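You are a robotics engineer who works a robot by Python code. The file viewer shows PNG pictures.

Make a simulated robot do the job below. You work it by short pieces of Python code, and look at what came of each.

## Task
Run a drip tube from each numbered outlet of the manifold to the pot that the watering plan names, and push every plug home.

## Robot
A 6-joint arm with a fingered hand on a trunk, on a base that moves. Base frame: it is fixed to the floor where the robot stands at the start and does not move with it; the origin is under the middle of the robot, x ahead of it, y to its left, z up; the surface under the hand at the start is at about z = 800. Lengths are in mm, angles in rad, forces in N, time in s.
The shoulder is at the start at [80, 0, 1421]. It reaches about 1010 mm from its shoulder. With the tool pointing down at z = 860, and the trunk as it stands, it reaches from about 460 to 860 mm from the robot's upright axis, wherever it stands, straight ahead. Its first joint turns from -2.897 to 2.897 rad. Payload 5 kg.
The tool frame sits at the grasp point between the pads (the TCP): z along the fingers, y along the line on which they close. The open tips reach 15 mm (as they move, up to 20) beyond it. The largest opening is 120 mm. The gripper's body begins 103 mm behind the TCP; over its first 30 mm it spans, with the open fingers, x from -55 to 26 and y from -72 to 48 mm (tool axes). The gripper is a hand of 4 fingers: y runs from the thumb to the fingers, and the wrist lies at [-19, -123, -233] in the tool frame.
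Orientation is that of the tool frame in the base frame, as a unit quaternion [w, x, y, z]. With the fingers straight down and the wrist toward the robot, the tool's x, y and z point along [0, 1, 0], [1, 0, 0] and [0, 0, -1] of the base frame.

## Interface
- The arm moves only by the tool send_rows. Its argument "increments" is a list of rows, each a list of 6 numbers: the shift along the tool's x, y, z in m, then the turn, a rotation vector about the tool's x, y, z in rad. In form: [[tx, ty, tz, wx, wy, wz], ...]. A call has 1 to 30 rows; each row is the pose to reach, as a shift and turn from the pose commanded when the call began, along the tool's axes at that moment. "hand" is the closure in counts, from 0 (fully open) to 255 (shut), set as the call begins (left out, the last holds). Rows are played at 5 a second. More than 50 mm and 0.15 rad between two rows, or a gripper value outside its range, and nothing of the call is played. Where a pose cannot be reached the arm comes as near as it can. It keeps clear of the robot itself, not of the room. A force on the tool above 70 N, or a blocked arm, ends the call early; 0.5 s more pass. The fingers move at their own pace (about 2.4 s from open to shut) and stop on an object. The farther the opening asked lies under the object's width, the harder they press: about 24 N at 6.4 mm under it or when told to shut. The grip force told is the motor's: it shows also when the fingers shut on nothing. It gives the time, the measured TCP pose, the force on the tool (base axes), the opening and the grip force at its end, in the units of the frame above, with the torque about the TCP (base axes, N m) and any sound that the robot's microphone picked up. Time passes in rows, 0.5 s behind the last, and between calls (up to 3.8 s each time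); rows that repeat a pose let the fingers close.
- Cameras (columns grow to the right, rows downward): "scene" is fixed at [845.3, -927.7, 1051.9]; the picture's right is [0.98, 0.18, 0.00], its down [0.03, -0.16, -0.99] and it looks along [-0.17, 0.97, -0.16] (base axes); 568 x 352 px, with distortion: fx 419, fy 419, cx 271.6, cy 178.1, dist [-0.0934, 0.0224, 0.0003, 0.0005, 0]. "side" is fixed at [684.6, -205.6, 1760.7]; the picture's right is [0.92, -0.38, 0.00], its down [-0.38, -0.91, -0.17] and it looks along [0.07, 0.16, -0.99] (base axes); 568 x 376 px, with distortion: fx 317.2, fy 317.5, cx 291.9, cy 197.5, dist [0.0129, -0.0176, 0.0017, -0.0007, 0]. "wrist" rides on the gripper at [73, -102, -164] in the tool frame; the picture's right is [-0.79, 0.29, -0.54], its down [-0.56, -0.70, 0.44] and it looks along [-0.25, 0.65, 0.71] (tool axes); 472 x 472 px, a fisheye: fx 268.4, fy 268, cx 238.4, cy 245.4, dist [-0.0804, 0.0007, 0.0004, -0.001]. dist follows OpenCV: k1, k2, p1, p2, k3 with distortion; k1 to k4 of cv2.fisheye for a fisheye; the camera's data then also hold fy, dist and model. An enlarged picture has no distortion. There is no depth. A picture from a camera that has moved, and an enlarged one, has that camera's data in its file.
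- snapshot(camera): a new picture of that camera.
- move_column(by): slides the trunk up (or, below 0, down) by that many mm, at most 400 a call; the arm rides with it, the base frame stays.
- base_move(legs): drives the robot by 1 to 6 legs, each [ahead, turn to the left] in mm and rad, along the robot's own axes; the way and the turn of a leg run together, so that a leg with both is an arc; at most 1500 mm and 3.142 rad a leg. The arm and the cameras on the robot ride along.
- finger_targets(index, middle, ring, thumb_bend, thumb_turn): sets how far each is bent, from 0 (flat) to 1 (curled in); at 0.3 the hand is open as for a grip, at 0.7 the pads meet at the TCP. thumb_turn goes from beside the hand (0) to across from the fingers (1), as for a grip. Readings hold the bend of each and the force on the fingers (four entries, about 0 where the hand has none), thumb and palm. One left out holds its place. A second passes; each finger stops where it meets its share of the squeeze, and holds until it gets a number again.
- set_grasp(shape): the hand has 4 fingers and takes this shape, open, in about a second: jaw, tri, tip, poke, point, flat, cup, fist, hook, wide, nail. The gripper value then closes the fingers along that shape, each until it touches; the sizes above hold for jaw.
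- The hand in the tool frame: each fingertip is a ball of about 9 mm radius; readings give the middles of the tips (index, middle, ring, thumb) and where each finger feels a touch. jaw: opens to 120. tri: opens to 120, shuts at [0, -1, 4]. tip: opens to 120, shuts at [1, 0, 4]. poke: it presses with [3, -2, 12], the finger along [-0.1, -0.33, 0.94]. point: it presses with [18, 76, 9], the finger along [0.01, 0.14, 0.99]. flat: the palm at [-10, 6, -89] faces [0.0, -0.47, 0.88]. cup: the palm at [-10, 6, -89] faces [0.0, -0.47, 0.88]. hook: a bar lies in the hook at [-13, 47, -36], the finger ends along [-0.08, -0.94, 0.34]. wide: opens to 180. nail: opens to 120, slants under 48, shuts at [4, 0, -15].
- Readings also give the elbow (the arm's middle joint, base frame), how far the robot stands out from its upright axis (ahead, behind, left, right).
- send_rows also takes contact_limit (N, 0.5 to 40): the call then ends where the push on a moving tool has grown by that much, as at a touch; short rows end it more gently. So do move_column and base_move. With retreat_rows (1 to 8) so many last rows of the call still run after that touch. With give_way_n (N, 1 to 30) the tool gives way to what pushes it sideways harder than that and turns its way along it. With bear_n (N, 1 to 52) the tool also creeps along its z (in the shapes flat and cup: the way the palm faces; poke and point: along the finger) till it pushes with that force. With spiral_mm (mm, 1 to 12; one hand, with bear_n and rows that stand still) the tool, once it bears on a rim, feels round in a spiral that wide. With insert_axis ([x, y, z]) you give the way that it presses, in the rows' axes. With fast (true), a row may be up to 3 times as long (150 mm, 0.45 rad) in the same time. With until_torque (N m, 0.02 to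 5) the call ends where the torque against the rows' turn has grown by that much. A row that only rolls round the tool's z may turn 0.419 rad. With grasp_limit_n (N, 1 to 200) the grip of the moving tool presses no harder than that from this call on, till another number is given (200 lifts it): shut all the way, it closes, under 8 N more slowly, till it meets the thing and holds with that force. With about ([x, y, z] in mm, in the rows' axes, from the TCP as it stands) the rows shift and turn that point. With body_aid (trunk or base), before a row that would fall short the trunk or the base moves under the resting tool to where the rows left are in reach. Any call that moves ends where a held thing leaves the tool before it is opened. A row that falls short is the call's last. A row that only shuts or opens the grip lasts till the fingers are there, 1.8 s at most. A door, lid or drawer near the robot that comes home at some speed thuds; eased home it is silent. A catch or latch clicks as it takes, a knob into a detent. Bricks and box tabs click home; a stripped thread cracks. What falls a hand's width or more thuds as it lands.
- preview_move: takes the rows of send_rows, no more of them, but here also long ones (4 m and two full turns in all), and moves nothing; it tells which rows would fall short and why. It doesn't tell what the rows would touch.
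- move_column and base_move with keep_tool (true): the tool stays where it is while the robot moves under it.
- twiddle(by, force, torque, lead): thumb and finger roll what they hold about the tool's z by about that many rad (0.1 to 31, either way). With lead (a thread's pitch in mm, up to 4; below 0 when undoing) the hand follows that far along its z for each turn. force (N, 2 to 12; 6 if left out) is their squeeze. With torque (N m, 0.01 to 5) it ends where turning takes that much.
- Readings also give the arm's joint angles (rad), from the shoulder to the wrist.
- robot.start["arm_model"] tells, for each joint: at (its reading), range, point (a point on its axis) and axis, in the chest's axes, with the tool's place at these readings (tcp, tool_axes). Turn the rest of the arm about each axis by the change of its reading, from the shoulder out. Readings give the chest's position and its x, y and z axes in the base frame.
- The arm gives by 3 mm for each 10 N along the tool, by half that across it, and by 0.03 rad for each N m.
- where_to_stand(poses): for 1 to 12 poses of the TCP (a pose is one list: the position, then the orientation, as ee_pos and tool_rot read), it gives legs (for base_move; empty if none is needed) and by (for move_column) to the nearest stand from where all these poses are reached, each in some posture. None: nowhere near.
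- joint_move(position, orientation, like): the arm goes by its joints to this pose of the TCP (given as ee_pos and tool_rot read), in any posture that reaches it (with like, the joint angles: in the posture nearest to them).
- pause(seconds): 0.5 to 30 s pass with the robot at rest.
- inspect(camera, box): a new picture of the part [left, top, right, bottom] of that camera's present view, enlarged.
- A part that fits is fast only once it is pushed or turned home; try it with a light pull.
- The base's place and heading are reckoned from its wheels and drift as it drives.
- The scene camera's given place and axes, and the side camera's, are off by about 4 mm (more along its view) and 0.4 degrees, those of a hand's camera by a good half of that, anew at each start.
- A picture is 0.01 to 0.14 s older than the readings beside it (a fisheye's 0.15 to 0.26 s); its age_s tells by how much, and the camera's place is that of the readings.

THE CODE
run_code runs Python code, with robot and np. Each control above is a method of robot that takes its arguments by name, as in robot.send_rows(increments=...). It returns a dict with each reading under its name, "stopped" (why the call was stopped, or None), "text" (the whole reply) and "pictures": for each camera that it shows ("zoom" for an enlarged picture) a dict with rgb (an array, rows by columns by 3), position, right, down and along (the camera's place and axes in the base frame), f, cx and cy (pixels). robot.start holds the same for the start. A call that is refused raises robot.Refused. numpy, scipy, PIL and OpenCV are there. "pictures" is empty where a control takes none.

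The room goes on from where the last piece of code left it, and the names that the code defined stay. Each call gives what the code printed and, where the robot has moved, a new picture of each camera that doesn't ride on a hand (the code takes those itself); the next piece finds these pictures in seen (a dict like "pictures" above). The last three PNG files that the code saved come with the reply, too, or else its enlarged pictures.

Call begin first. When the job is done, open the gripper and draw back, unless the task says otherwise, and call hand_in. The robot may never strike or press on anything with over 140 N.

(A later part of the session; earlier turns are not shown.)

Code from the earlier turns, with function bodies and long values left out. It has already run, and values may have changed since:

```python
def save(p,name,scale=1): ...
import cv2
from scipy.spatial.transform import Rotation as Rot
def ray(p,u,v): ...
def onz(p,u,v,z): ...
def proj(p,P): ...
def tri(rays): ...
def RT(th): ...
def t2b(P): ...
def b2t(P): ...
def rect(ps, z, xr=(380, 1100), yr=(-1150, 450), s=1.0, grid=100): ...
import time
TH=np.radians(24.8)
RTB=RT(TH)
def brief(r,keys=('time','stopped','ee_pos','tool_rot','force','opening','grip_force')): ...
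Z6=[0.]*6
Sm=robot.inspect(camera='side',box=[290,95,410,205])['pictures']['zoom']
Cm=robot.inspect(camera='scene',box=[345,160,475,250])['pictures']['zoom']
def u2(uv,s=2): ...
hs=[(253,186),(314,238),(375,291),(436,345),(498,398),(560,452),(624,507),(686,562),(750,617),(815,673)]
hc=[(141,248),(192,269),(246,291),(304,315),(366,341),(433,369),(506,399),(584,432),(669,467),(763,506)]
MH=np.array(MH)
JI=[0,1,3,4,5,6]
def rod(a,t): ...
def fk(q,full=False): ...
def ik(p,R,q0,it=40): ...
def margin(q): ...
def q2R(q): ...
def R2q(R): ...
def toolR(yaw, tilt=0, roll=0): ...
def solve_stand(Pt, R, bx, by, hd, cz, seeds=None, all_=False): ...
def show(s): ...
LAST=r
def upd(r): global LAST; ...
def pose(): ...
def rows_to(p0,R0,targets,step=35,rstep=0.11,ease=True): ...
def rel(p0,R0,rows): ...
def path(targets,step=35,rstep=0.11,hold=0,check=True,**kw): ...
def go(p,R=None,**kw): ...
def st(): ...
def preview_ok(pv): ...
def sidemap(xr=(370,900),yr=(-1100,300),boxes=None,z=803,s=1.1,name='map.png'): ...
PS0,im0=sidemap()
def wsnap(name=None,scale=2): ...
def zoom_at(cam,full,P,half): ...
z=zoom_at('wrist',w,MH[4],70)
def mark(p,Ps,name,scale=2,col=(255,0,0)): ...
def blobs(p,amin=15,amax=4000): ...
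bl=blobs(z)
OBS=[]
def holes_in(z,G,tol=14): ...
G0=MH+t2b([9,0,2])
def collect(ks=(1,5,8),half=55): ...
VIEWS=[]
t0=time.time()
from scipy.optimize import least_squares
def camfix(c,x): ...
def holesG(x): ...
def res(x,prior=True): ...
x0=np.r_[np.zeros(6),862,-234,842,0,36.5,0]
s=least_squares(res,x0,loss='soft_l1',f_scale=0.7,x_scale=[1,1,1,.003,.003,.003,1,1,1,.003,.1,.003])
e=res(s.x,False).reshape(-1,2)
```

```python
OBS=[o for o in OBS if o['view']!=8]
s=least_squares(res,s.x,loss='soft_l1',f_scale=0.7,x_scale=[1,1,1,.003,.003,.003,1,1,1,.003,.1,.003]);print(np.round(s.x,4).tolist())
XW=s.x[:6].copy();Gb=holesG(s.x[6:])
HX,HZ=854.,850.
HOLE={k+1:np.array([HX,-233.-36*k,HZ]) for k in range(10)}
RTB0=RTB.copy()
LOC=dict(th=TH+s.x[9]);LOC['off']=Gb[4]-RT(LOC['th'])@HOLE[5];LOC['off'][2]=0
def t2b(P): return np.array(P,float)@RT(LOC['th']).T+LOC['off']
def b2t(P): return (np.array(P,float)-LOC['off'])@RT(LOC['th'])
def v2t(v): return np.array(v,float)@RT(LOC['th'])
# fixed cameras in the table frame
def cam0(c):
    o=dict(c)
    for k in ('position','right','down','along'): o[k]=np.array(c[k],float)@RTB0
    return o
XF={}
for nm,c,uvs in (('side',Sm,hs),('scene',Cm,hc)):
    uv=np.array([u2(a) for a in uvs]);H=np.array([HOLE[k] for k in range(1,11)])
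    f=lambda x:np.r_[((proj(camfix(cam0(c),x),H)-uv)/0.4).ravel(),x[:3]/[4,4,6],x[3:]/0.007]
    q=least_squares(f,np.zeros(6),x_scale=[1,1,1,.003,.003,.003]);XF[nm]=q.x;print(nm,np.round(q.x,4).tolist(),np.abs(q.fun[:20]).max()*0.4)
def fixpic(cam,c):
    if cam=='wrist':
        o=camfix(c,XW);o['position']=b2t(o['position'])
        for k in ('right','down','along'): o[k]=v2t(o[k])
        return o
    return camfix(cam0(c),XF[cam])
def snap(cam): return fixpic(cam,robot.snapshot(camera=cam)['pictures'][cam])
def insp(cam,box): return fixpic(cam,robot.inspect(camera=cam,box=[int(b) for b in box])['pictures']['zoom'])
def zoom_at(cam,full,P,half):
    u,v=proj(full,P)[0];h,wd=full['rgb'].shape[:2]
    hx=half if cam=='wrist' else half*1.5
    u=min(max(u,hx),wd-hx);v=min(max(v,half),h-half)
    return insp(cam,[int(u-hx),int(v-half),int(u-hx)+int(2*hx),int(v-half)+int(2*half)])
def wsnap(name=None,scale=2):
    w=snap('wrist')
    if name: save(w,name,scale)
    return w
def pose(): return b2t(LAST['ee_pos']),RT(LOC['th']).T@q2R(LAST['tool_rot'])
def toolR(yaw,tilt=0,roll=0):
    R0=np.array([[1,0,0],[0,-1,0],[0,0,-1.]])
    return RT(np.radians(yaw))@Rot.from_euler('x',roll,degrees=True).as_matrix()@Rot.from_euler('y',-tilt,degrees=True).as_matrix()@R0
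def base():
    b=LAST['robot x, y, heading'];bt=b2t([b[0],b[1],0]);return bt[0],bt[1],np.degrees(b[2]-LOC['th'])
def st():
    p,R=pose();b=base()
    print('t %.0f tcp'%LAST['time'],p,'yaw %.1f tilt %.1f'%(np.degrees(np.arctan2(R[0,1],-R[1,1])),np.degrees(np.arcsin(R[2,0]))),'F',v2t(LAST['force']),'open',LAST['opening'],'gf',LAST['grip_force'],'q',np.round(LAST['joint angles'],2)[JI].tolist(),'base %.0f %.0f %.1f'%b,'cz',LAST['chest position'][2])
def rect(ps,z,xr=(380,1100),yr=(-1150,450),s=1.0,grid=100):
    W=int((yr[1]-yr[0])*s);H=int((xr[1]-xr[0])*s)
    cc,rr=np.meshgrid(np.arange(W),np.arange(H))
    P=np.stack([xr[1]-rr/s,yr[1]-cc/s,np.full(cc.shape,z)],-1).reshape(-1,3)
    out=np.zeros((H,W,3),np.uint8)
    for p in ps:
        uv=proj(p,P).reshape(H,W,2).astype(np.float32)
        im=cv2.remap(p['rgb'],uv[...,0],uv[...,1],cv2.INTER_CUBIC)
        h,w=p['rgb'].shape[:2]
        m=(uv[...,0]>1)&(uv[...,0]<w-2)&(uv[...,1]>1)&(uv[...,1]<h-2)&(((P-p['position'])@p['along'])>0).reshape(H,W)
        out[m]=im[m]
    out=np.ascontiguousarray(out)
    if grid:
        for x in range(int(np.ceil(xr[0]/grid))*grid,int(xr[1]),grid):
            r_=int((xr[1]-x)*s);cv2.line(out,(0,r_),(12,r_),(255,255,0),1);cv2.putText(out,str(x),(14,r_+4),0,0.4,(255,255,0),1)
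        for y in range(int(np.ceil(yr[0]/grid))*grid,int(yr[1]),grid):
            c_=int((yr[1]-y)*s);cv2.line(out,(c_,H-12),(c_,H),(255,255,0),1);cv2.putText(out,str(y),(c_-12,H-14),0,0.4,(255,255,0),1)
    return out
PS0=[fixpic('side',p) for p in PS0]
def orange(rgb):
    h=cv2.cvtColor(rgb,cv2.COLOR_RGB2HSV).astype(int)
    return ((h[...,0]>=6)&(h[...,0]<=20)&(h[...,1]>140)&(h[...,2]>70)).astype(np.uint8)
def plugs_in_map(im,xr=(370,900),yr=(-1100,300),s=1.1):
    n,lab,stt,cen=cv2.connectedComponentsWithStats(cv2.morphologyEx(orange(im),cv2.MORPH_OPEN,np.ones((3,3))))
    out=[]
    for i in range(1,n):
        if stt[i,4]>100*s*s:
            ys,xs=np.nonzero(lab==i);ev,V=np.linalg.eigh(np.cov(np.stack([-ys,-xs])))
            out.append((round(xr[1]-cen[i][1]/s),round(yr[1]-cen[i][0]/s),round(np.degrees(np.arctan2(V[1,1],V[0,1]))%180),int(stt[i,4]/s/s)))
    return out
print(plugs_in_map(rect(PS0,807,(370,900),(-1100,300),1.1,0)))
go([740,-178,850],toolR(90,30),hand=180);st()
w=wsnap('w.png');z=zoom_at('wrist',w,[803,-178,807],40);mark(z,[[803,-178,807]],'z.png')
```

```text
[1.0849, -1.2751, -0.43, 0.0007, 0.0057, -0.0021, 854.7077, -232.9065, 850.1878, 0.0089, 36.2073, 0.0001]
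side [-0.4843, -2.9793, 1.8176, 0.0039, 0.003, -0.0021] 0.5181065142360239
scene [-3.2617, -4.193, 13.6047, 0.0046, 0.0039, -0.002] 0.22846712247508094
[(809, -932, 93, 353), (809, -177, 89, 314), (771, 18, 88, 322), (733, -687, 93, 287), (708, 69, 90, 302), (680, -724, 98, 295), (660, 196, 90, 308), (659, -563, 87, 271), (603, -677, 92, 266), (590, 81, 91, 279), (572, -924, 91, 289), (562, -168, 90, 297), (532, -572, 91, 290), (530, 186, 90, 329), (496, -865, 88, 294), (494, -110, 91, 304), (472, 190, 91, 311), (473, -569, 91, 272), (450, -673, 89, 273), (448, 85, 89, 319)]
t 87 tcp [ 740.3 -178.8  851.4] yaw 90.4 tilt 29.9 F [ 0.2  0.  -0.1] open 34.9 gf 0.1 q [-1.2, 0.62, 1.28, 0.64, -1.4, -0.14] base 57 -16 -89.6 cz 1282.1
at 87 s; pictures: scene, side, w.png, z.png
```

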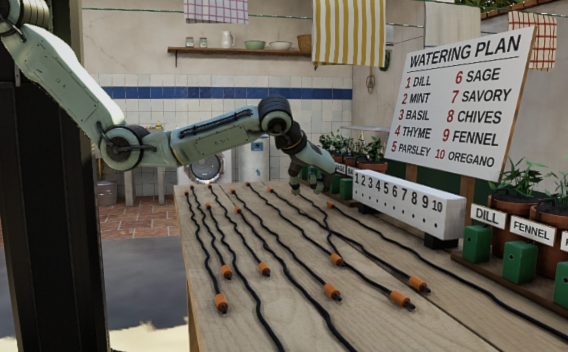

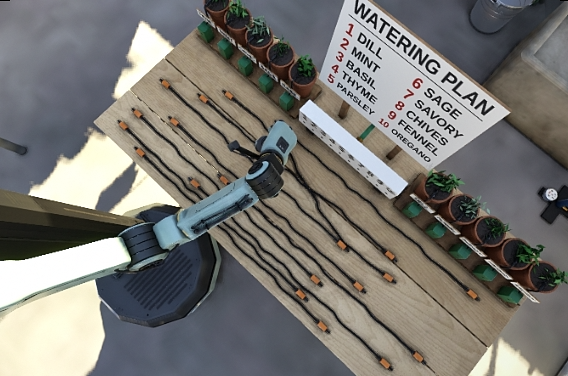

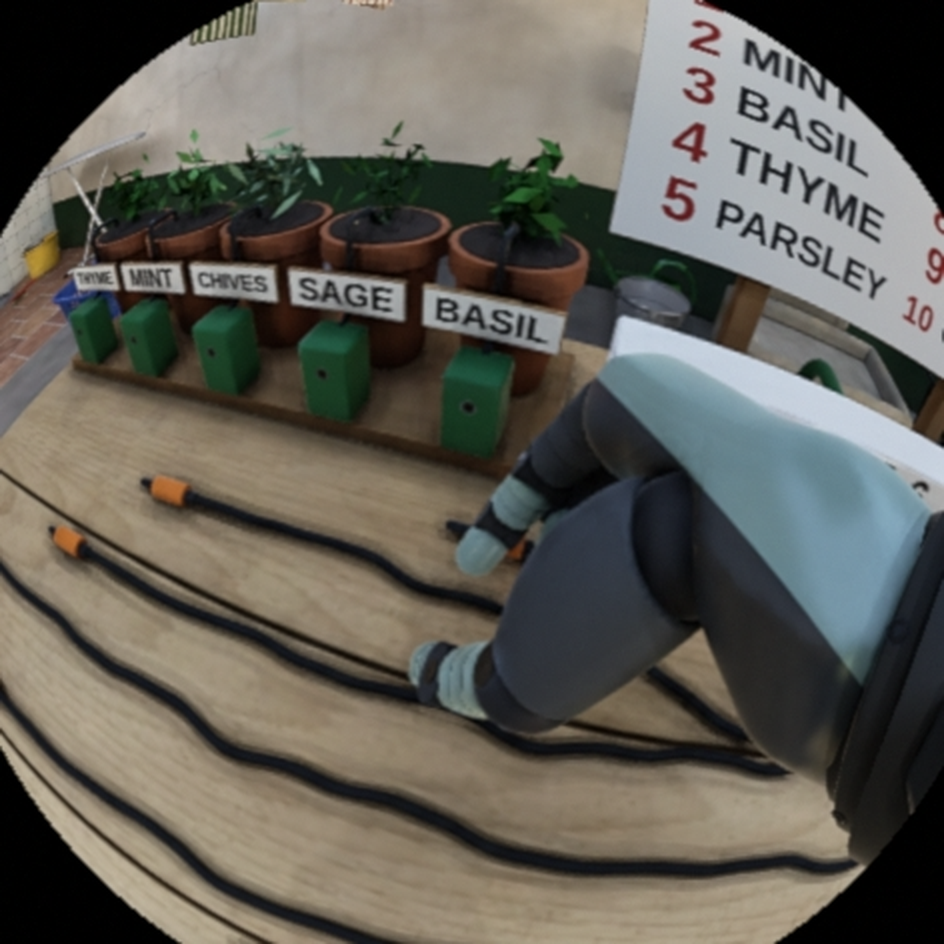

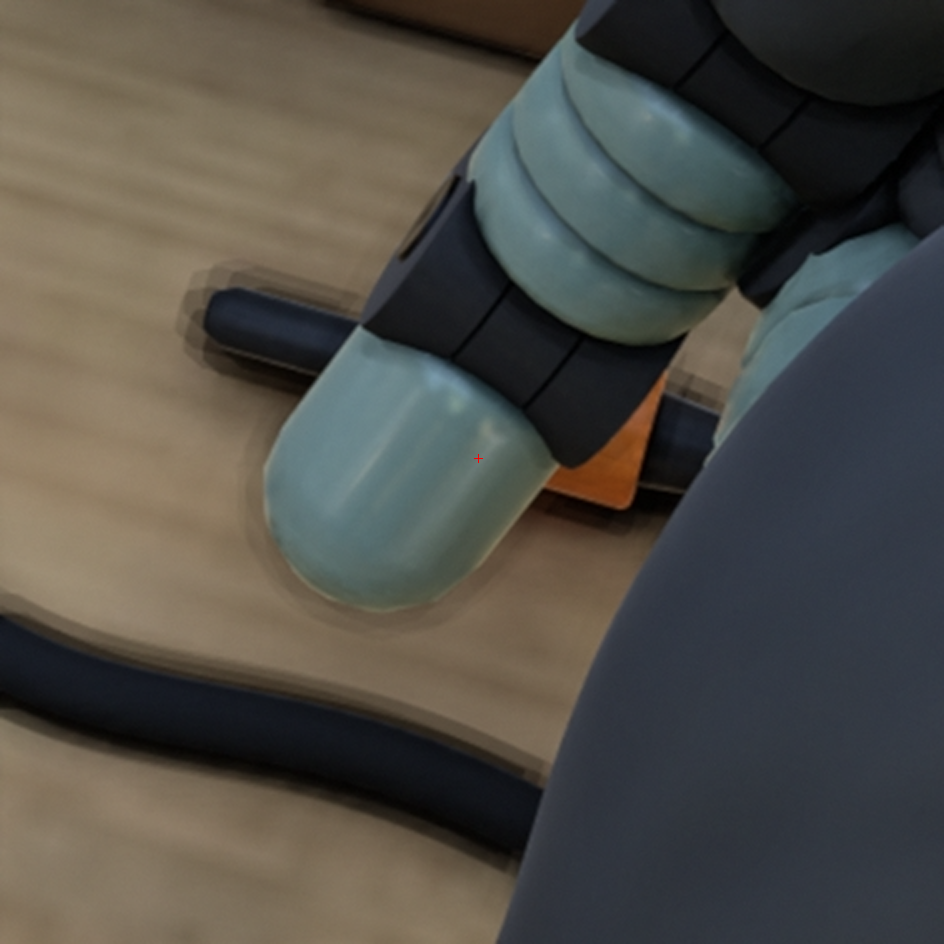

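```python
def onx(p,u,v,x):
    o,d=ray(p,u,v);return o+d*(x-o[0])/d[0]
for k,y in enumerate([-143,-53,37,127,217]):
    z=zoom_at('wrist',w,[HX,y,HZ],25)
    for b in blobs(z,60,9000): print(k,onx(z,*b['uv'],HX),np.round(b['ax'],1),round(b['fill'],2),round(b['bg']))
    if k==0: mark(z,[[HX,y,HZ]],'h.png',1)
go([760,-235,850],toolR(90,30));st()
w=wsnap();zp=zoom_at('wrist',w,[809,-175,807],35);mark(zp,[[809,-177,807]],'z.png')
save(rect([zp],807,(780,840),(-230,-130),8,10),'r.png')
```

```text
0 [ 854.  -144.7  852.2] [33.1 45. ] 1.0 99
1 [854.  -88.  881.1] [ 8.4 99.1] 0.94 25
1 [854.  -55.3 851.2] [28.5 45.8] 1.0 107
2 [854.   34.7 850.2] [20.3 41.3] 1.0 99
3 [854.   88.6 906.7] [ 8.5 75.6] 0.96 165
3 [854.  217.1 848.2] [ 9.6 30.7] 0.99 93
3 [854.  125.6 849.3] [11.4 29.9] 1.0 91
3 [854.  171.9 828.8] [ 11.5 100.6] 0.95 32
4 [854.  217.2 848.2] [ 6.8 21.3] 0.99 89
t 88 tcp [ 759.8 -233.8  848.8] yaw 89.9 tilt 30.1 F [-0.1 -0.5  0. ] open 34.9 gf 0.0 q [-1.13, 0.73, 1.06, 0.68, -1.35, -0.25] base 57 -16 -89.6 cz 1282.0
at 88 s; pictures: scene, side, h.png, z.png, r.png
```

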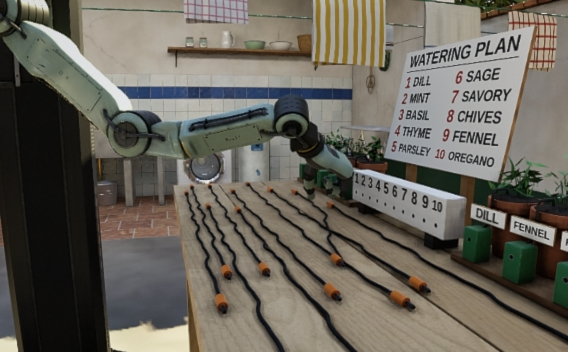

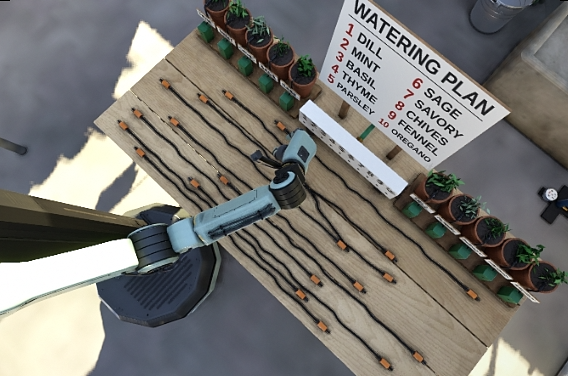

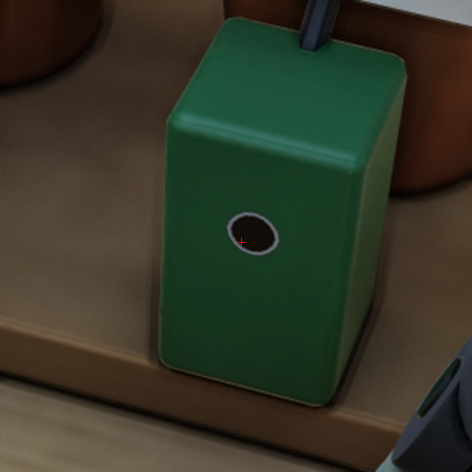

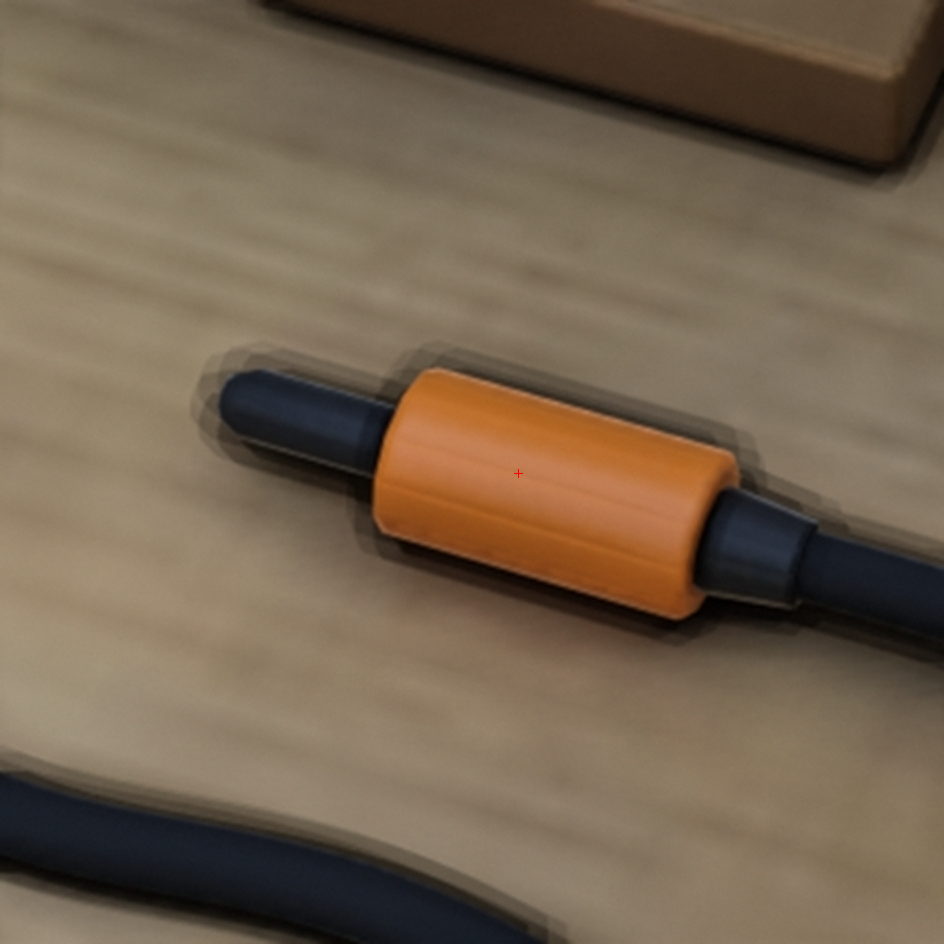

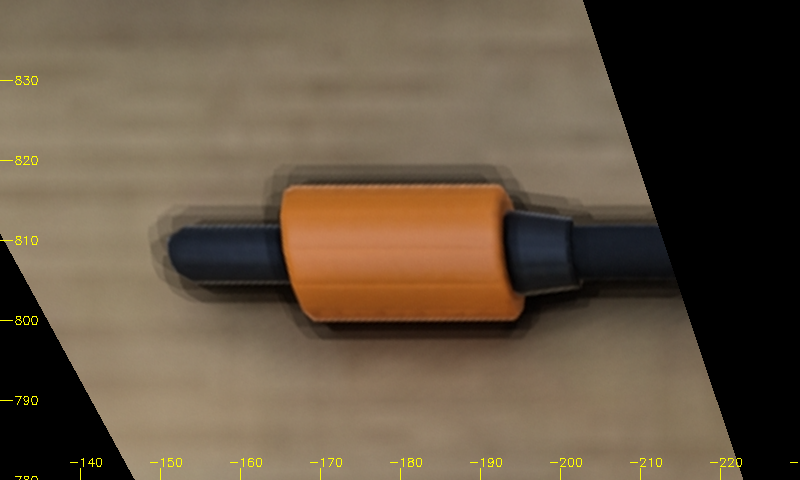

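```python
def hull_pts(mask):
    ys,xs=np.nonzero(mask);return cv2.convexHull(np.stack([xs,ys],1).astype(np.float32))[:,0]
ANG=np.linspace(0,2*np.pi,36,endpoint=False);DIRS=np.stack([np.cos(ANG),np.sin(ANG)],1)
CA=np.linspace(0,2*np.pi,32,endpoint=False)
def axis_of(yaw,pitch=0):
    y,p=np.radians(yaw),np.radians(pitch);return np.array([np.cos(y)*np.cos(p),np.sin(y)*np.cos(p),np.sin(p)])
def rings(c,a,prof):
    u=np.cross(a,[0.1,0.2,1.]);u/=np.linalg.norm(u);v=np.cross(a,u)
    C=np.outer(np.cos(CA),u)+np.outer(np.sin(CA),v)
    return np.vstack([c+a*s_+C*r_ for s_,r_ in prof])
BODY=[(-14,6.2),(-13.2,6.95),(13.2,6.95),(14,6.2)];PIN=[(14,2.9),(28,2.9),(30,1.7)]
def draw_plug(p,c,a,name=None,scale=1,im=None):
    if im is None: im=cv2.resize(p['rgb'],None,fx=scale,fy=scale,interpolation=cv2.INTER_CUBIC)
    for prof in (BODY,PIN):
        h=cv2.convexHull(((proj(p,rings(c,a,prof))+.5)*scale-.5).astype(np.float32))
        cv2.polylines(im,[np.round(h*16).astype(np.int32)],True,(0,255,0),1,cv2.LINE_AA,4)
    if name: save(im,name)
    return im
def fit_table_plug(z,guess,yaw,zc=807,name='fit.png'):
    m=cv2.morphologyEx(orange(z['rgb']),cv2.MORPH_OPEN,np.ones((3,3)))
    n,lab,stt,cen=cv2.connectedComponentsWithStats(m)
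    g=proj(z,[guess[0],guess[1],zc])[0]
    c=[i for i in range(1,n) if stt[i,4]>300]
    if not c: save(z,name);raise RuntimeError('no plug seen')
    i=min(c,key=lambda i:np.linalg.norm(cen[i]-g))
    sup=(hull_pts(lab==i)@DIRS.T).max(0)+0.5
    P0=onz(z,*cen[i],zc);sc=((P0-z['position'])@z['along'])/z['f']
    f=lambda x:((proj(z,rings(np.array([x[0],x[1],zc]),axis_of(x[2]),BODY))@DIRS.T).max(0)-sup)*sc
    q=min((least_squares(f,[P0[0],P0[1],yaw+d],loss='soft_l1',f_scale=0.4) for d in (-40,0,40)),key=lambda q:q.cost)
    yw=yaw+((q.x[2]-yaw+90)%180-90)
    c=np.array([q.x[0],q.x[1],zc]);draw_plug(z,c,axis_of(yw),name,1.5)
    return c,yw,float(np.sqrt((q.fun**2).mean()))
print(fit_table_plug(zp,[809,-177],90))
go([790,-222,860],toolR(0,30),hand=245);st()
go([827,-222,826],toolR(0,30));st()
r=go([827,-222,805],toolR(0,30),step=2,contact_limit=3);st();print(r['text'])
```

```text
(array([ 808.2, -180.6,  807. ]), np.float64(90.51130899205884), 0.4291398574291127)
t 92 tcp [ 789.5 -222.4  860.4] yaw -0.1 tilt 30.5 F [-0.   0.4  0. ] open 3.9 gf 0.1 q [-1.56, 0.61, 1.31, -0.65, -1.42, 1.68] base 57 -16 -89.6 cz 1282.0
t 93 tcp [ 826.6 -221.5  827.5] yaw -0.0 tilt 29.9 F [ 0.6 -0.7  0.1] open 3.9 gf 0.0 q [-1.56, 0.72, 1.02, -0.68, -1.29, 1.79] base 57 -16 -89.6 cz 1282.1
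STOPPED: stopped in row 8: the force on the tool changed by as much as was asked; the commanded pose now lies on the row's line, as far along as the tool got
t 95 tcp [ 826.8 -221.6  815. ] yaw -0.0 tilt 29.9 F [-0.4 -0.6  0.2] open 5.2 gf 0.2 q [-1.56, 0.72, 0.99, -0.68, -1.26, 1.81] base 57 -16 -89.6 cz 1282.0
time: 94.7
ee_pos: [844.5, 145.0, 815.0]
tool_rot: [-0.055, 0.943, 0.212, 0.252]
force: [-0.1, -0.7, 0.2]
ft_torque: [0.05, -0.02, 0.01]
opening: 5.2
grip_force: 0.2
shape: tip
bend: [0.67, 0.93, 0.95, 0.68, 1.0]
finger forces: [0.0, 0.0, 0.0, 0.0, 0.4, 0.0]
fingertips: [[2.4, 12.3, 5.4], [-11.5, -3.9, -54.7], [-32.9, -8.2, -66.1], [0.2, -13.0, 3.2]]
touch: [-, -, -, [-7.0, -14.7, 14.3]]
joint angles: [-1.562, 0.717, 0.0, 0.988, -0.682, -1.264, 1.808]
elbow: [363.9, 54.3, 1000.5]
joints allow a turn about the tool's z of: [0.698, -2.967]
trunk travel left (down, up): [-561.0, 279.0]
robot x, y, heading: [60.2, 2.0, -1.122]
stands out: [296.0, 296.0, 788.0, 338.0]
chest position: [59.2, 0.7, 1282.0]
chest axes: [[0.4336, -0.9011, 0.0001], [0.9011, 0.4336, -0.0001], [0.0, 0.0001, 1.0]]
stopped in row 8: the force on the tool changed by as much as was asked; the commanded pose now lies on the row's line, as far along as the tool got
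at 95 s; pictures: scene, side, fit.png
```

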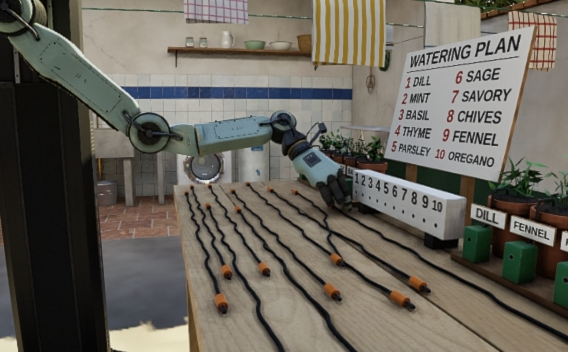

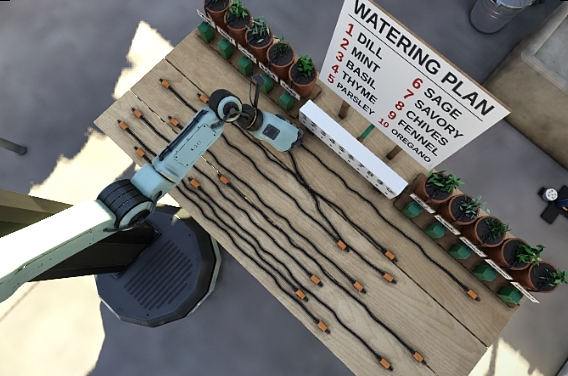

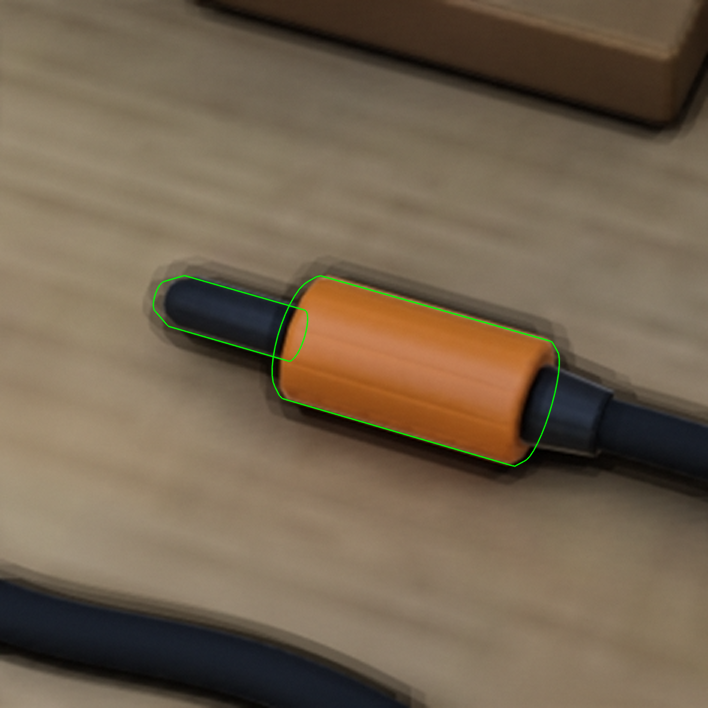

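```python
BODY=[(-13.2,6.3),(-12.5,6.95),(12.5,6.95),(13.2,6.3)];PIN=[(13.2,2.9),(26.8,2.9),(28.6,1.7)]
go([827,-222,815.7],toolR(0,30))
go([795,-222,815.7],toolR(0,30),step=5);st()
go([799,-222,850],toolR(0,30),step=10)
def look_plug(P,yaw,back=52,up=40,side=25,hand=None,tilt=30,name='fit.png',move=True):
    a=axis_of(yaw);l=np.array([-a[1],a[0],0])
    if move: go(np.array([P[0],P[1],807])-a*back+l*side+[0,0,up],toolR(yaw,tilt),**({} if hand is None else dict(hand=hand)))
    upd(robot.pause(seconds=0.5))
    w=wsnap();z=zoom_at('wrist',w,[P[0],P[1],807],45)
    return fit_table_plug(z,P,yaw,name=name)
c,yw,e=look_plug([790,-180],75,side=35,hand=195);print(c,yw,e);st()
wsnap('w.png');
```

```text
t 97 tcp [ 795.5 -222.1  816.3] yaw 0.1 tilt 29.8 F [ 0.2  0.  -0.5] open 5.3 gf 0.0 q [-1.56, 0.62, 1.18, -0.67, -1.33, 1.75] base 57 -16 -89.6 cz 1282.1
[ 782.8 -178.   807. ] 96.42999531898633 0.1048329971416213
t 102 tcp [ 743.4 -221.3  845.9] yaw 74.6 tilt 30.2 F [-0.9  0.4  0. ] open 28.3 gf 0.0 q [-1.17, 0.55, 1.38, 0.52, -1.3, 0.08] base 57 -16 -89.6 cz 1282.1
at 102 s; pictures: scene, side, fit.png, w.png
```

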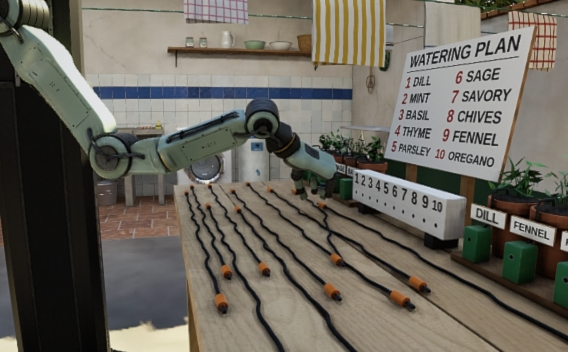

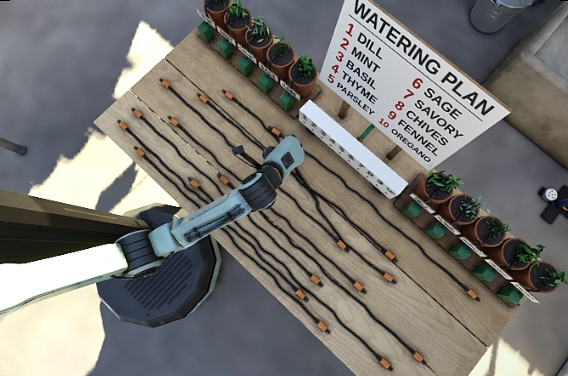

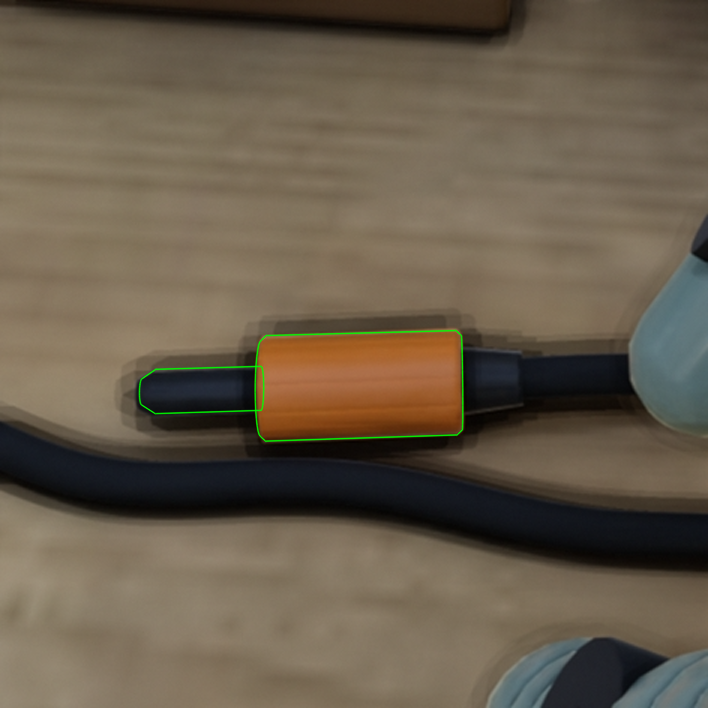

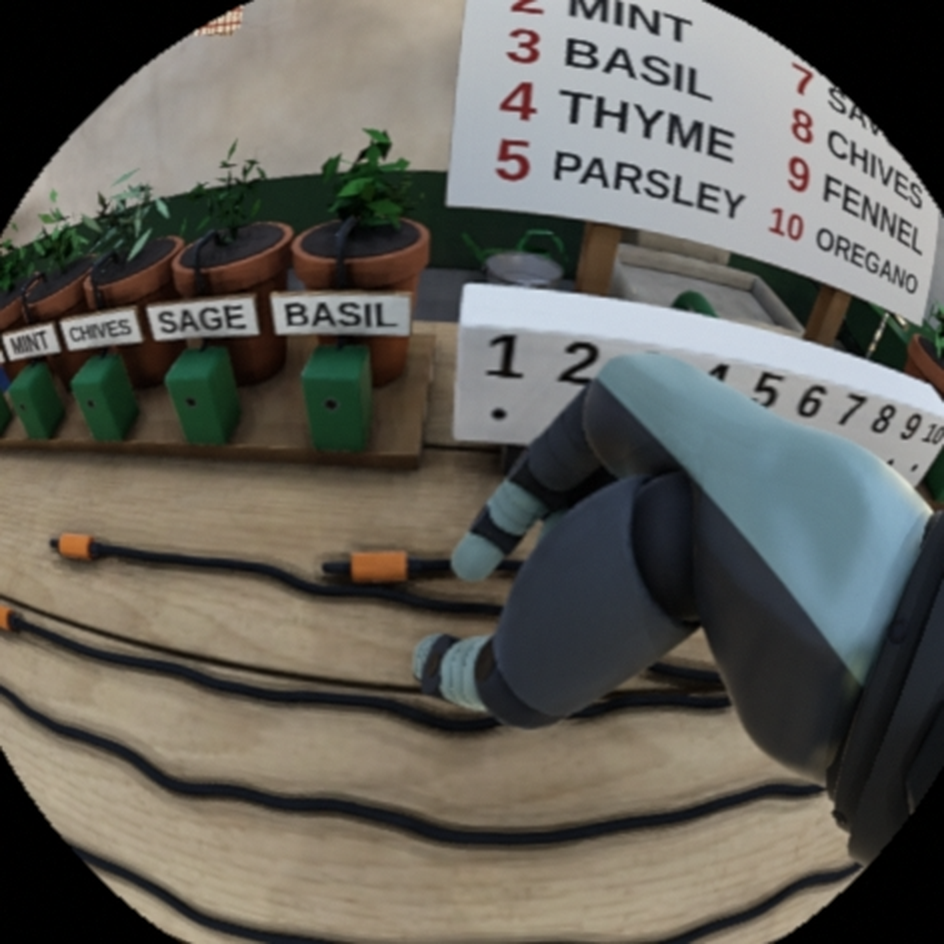

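```python
def nudge(P0,P1,yaw=0,tilt=30,zt=815.8):
    R=toolR(yaw,tilt);p,_=pose()
    go([P0[0],P0[1],max(p[2],845)],R,hand=245)
    go([P0[0],P0[1],828],R,step=12)
    r=go([P0[0],P0[1],zt],R,step=3,contact_limit=4)
    r=go([P1[0],P1[1],zt],R,step=5);st()
    d=np.array(P0[:2],float)-P1[:2];d*=3/np.linalg.norm(d)
    go([P1[0]+d[0],P1[1]+d[1],850],R,step=10)
nudge([785,-122],[748,-122])
c,yw,e=look_plug([783,-178],90,side=30,hand=195);print(c,yw,e);st()
w=wsnap();save(rect([w],803,(660,860),(-300,100),3,20),'r.png')
```

```text
t 108 tcp [ 749.  -120.3  817.5] yaw -0.3 tilt 29.6 F [-0.5 -0.5  0.4] open 7.3 gf 0.0 q [-1.74, 0.51, 1.36, -0.72, -1.51, 1.83] base 57 -16 -89.6 cz 1282.0
[ 784.9 -178.   807. ] 97.35446187018837 0.15268536134030622
t 114 tcp [ 752.8 -230.9  848.4] yaw 90.0 tilt 30.2 F [-0.4  0.6  0.2] open 25.9 gf 0.1 q [-1.13, 0.71, 1.1, 0.68, -1.36, -0.24] base 57 -16 -89.6 cz 1282.1
at 114 s; pictures: scene, side, fit.png, r.png
```

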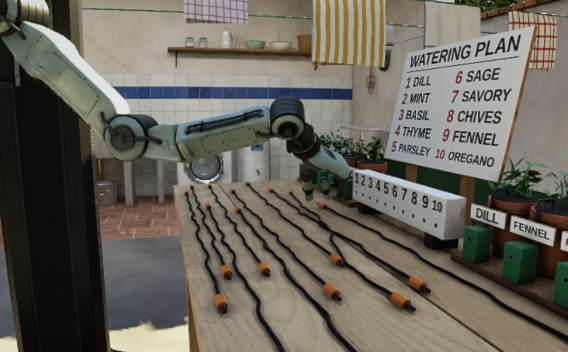

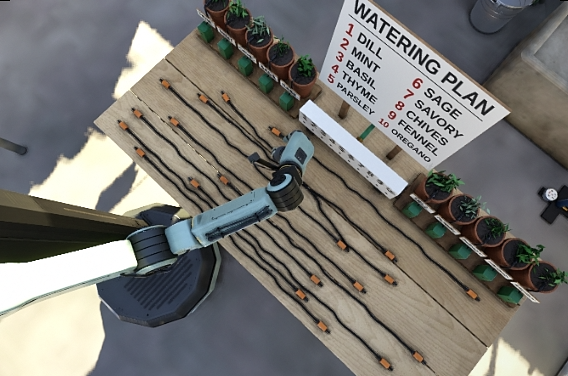

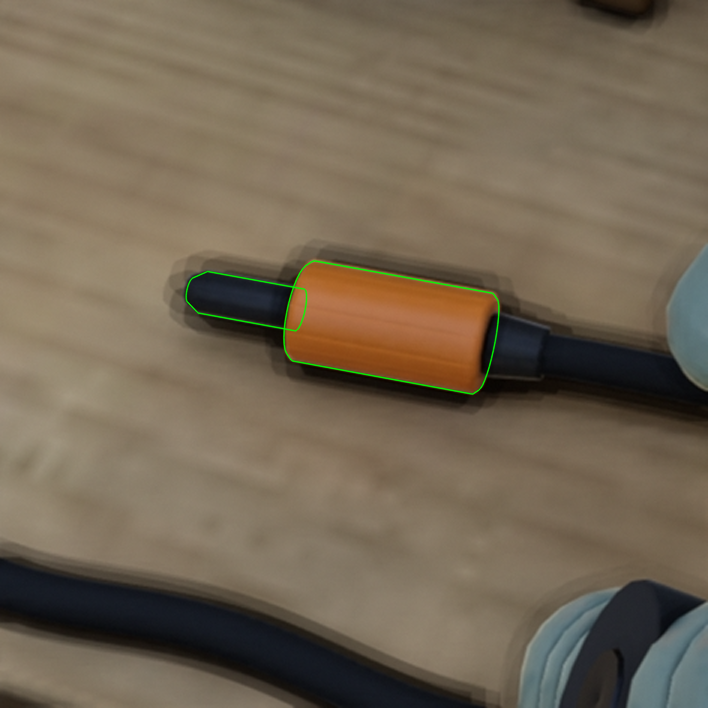

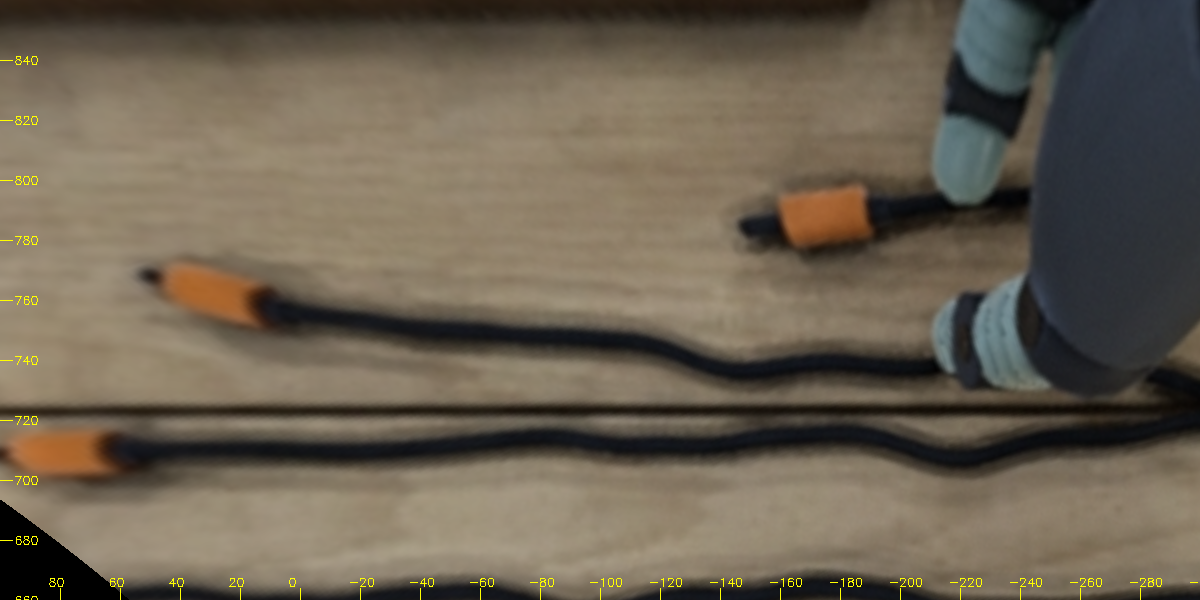

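```python
PINCH=np.array([0.7,0,4.2])
def pick_down(c,yaw,tilt=30,off=-2.5,flip=False):
    a=axis_of(yaw);R=toolR(yaw+(180 if flip else 0),tilt)
    t=c+a*off-R@PINCH
    go([t[0],t[1],838],R)
    go([t[0],t[1],821],R,step=8)
    r=go([t[0],t[1],810],R,step=1.5,contact_limit=3);st();print(r.get('touch'),r['finger forces'])
    return r
def hold(n=3,**kw): return upd(robot.send_rows(increments=[Z6]*n,**kw))
r=pick_down(np.array([784.3,-178,807]),97)
def tcp_zoom(name='z.png',half=40,scale=1.5,P=(12,0,12)):
    w=wsnap();p,R=pose();z=zoom_at('wrist',w,p+R@np.array(P,float),half)
    if name: save(z,name,scale)
    return z
z=tcp_zoom('z0.png')
r=hold(5,hand=255,grasp_limit_n=12);st();print(r['text'])
z=tcp_zoom('z1.png')
def fzoom(cam,P,half,name,scale=1.5):
    full=fixpic(cam,robot.start['pictures'][cam]);z=zoom_at(cam,full,P,half)
    if name: save(z,name,scale)
    return z
zs=fzoom('scene',pose()[0],25,'z2.png')
```

```text
STOPPED: stopped in row 6: the force on the tool changed by as much as was asked; the commanded pose now lies on the row's line, as far along as the tool got
t 117 tcp [ 785.9 -183.8  816.4] yaw 96.6 tilt 29.8 F [1.2 0.7 0.2] open 26.1 gf 0.1 q [-1.21, 0.82, 0.8, 0.73, -1.24, -0.4] base 57 -16 -89.6 cz 1282.0
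[None, None, None, [-7.7, -26.2, 15.5]] [0.0, 0.0, 0.0, 0.0, 0.5, 0.0]
t 120 tcp [ 786.  -183.8  819.3] yaw 96.6 tilt 29.9 F [-0.6 -0.4  4.9] open 6.5 gf 4.7 q [-1.21, 0.82, 0.8, 0.73, -1.24, -0.4] base 57 -16 -89.6 cz 1282.7
time: 119.5
ee_pos: [791.4, 161.7, 819.3]
tool_rot: [-0.225, 0.469, 0.845, 0.127]
force: [-0.4, -0.6, 4.9]
mean force: [-0.42, -0.17, 2.21]
ft_torque: [-0.01, 0.07, -0.01]
opening: 6.5
grip_force: 4.7
shape: tip
bend: [0.71, 0.97, 0.99, 0.68, 1.0]
finger forces: [2.4, 0.0, 0.0, 0.1, 3.1, 0.0]
fingertips: [[2.7, 5.4, 2.7], [-11.1, -3.4, -63.7], [-33.5, -6.9, -73.4], [0.6, -7.0, 2.5]]
touch: [[-0.1, 2.8, 7.0], -, -, [-1.1, -3.7, 6.1]]
joint angles: [-1.206, 0.817, 0.0, 0.805, 0.728, -1.243, -0.403]
elbow: [418.0, -44.3, 1030.7]
joints allow a turn about the tool's z of: [1.571, -0.175]
trunk travel left (down, up): [-561.0, 279.0]
robot x, y, heading: [60.2, 2.0, -1.122]
stands out: [383.0, 296.0, 787.0, 338.0]
chest position: [59.0, 0.4, 1282.7]
chest axes: [[0.4336, -0.9011, 0.0001], [0.9011, 0.4336, 0.0004], [-0.0004, -0.0001, 1.0]]
at 119 s; pictures: scene, side, z0.png, z1.png, z2.png
```

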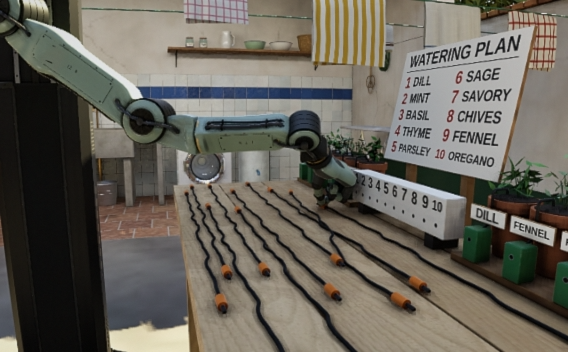

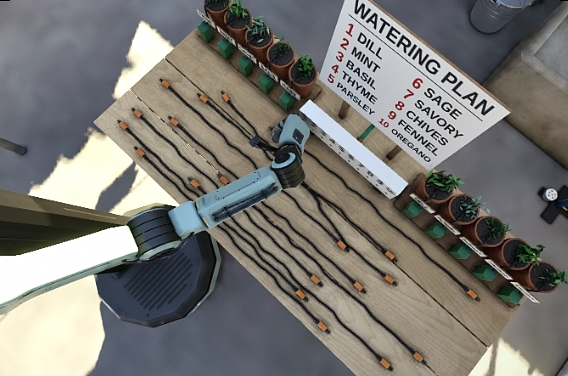

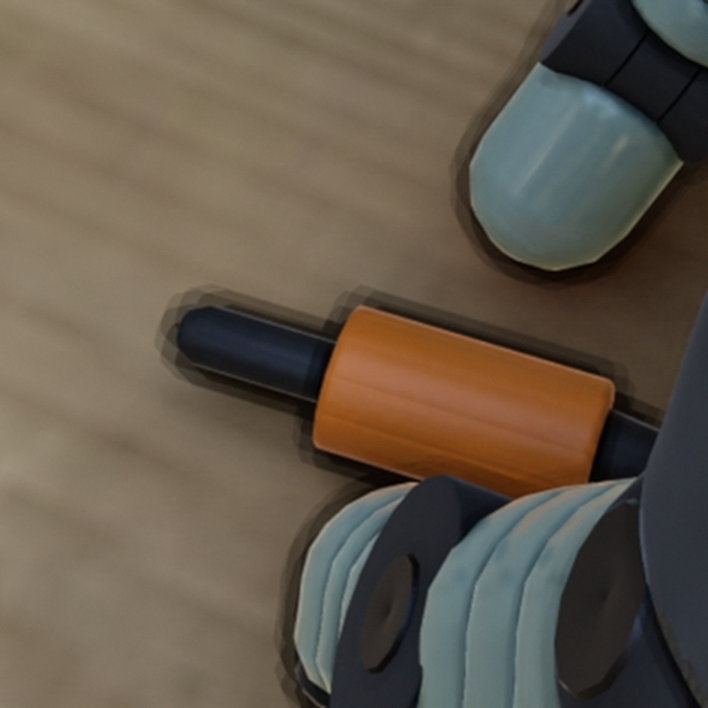

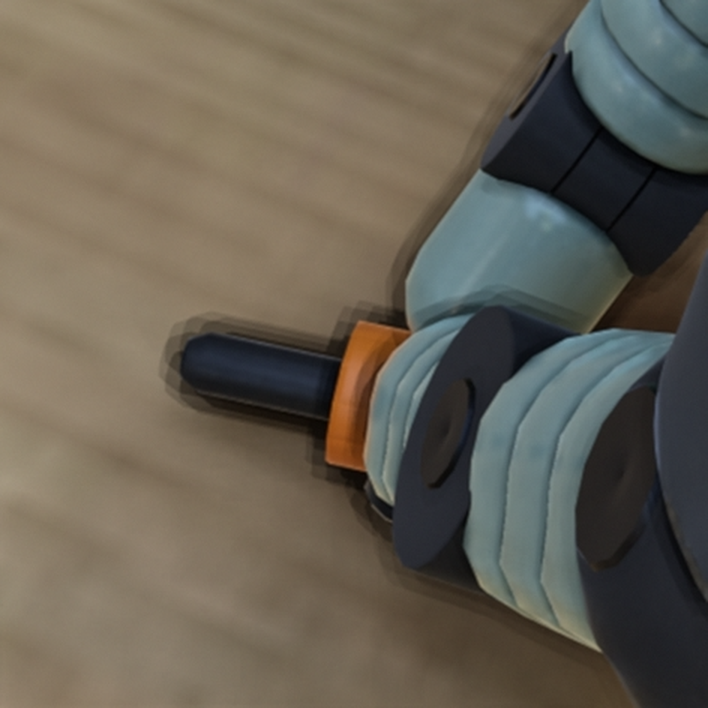

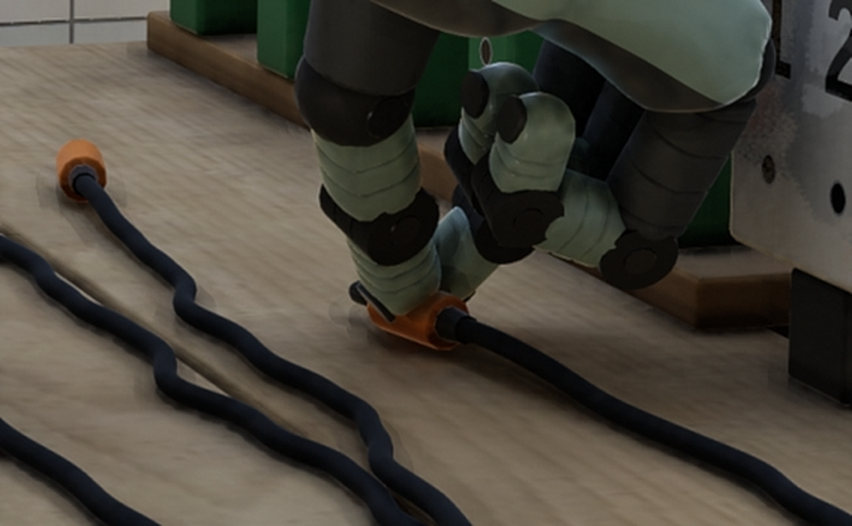

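```python
r=hold(3,hand=195)
p,R=pose();go([p[0]-10,p[1],870],R)
go([600,-520,900],toolR(90,0))
r=upd(robot.set_grasp(shape='nail'));print(r['fingertips'],r['opening'])
ims=[]
for h in (150,170,190,205,220,235,255):
    r=hold(3,hand=h,grasp_limit_n=200);print(h,r['opening'],r['grip_force'],r['bend'],r['fingertips'][0],r['fingertips'][3])
    if h in (170,205,220,255):
        p,R=pose();z=fzoom('scene',p+[0,0,25],32,None)
        ims.append(mark(z,[p,p+R@np.array(r['fingertips'][0]),p+R@np.array(r['fingertips'][3])],None,1))
save(np.vstack([np.hstack(ims[:2]),np.hstack(ims[2:])]),'a.png',1.3);st()
```

```text
[[0.6, 66.4, 4.3], [-11.0, -4.5, -56.2], [-33.6, -7.8, -66.3], [-0.9, -68.6, 2.0]] 111.3
150 49.7 0.0 [0.62, 0.93, 0.95, 0.42, 1.0] [2.0, 34.5, -12.9] [2.2, -34.3, -14.8]
170 39.9 0.0 [0.67, 0.93, 0.95, 0.48, 1.0] [2.9, 29.0, -14.4] [2.3, -29.8, -17.1]
190 30.1 0.1 [0.71, 0.93, 0.95, 0.48, 1.0] [2.9, 23.2, -15.1] [3.5, -24.7, -15.8]
205 22.9 0.0 [0.72, 0.93, 0.95, 0.48, 1.0] [4.4, 21.2, -13.6] [2.7, -22.6, -15.7]
220 16.3 0.0 [0.73, 0.93, 0.95, 0.48, 1.0] [5.1, 18.8, -14.4] [3.4, -19.2, -16.0]
235 9.2 0.2 [0.74, 0.93, 0.95, 0.48, 1.0] [4.9, 13.6, -13.8] [2.7, -14.1, -17.2]
255 0.0 23.8 [0.76, 0.97, 0.99, 0.55, 1.0] [5.9, 4.5, -15.5] [3.6, -7.2, -17.3]
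t 136 tcp [ 602.4 -520.   900.1] yaw 90.4 tilt 0.4 F [0.9 0.3 0. ] open 0.0 gf 23.8 q [-0.75, 0.72, 1.36, 0.46, -1.6, -0.69] base 57 -16 -89.6 cz 1282.5
at 137 s; pictures: scene, side, a.png
```

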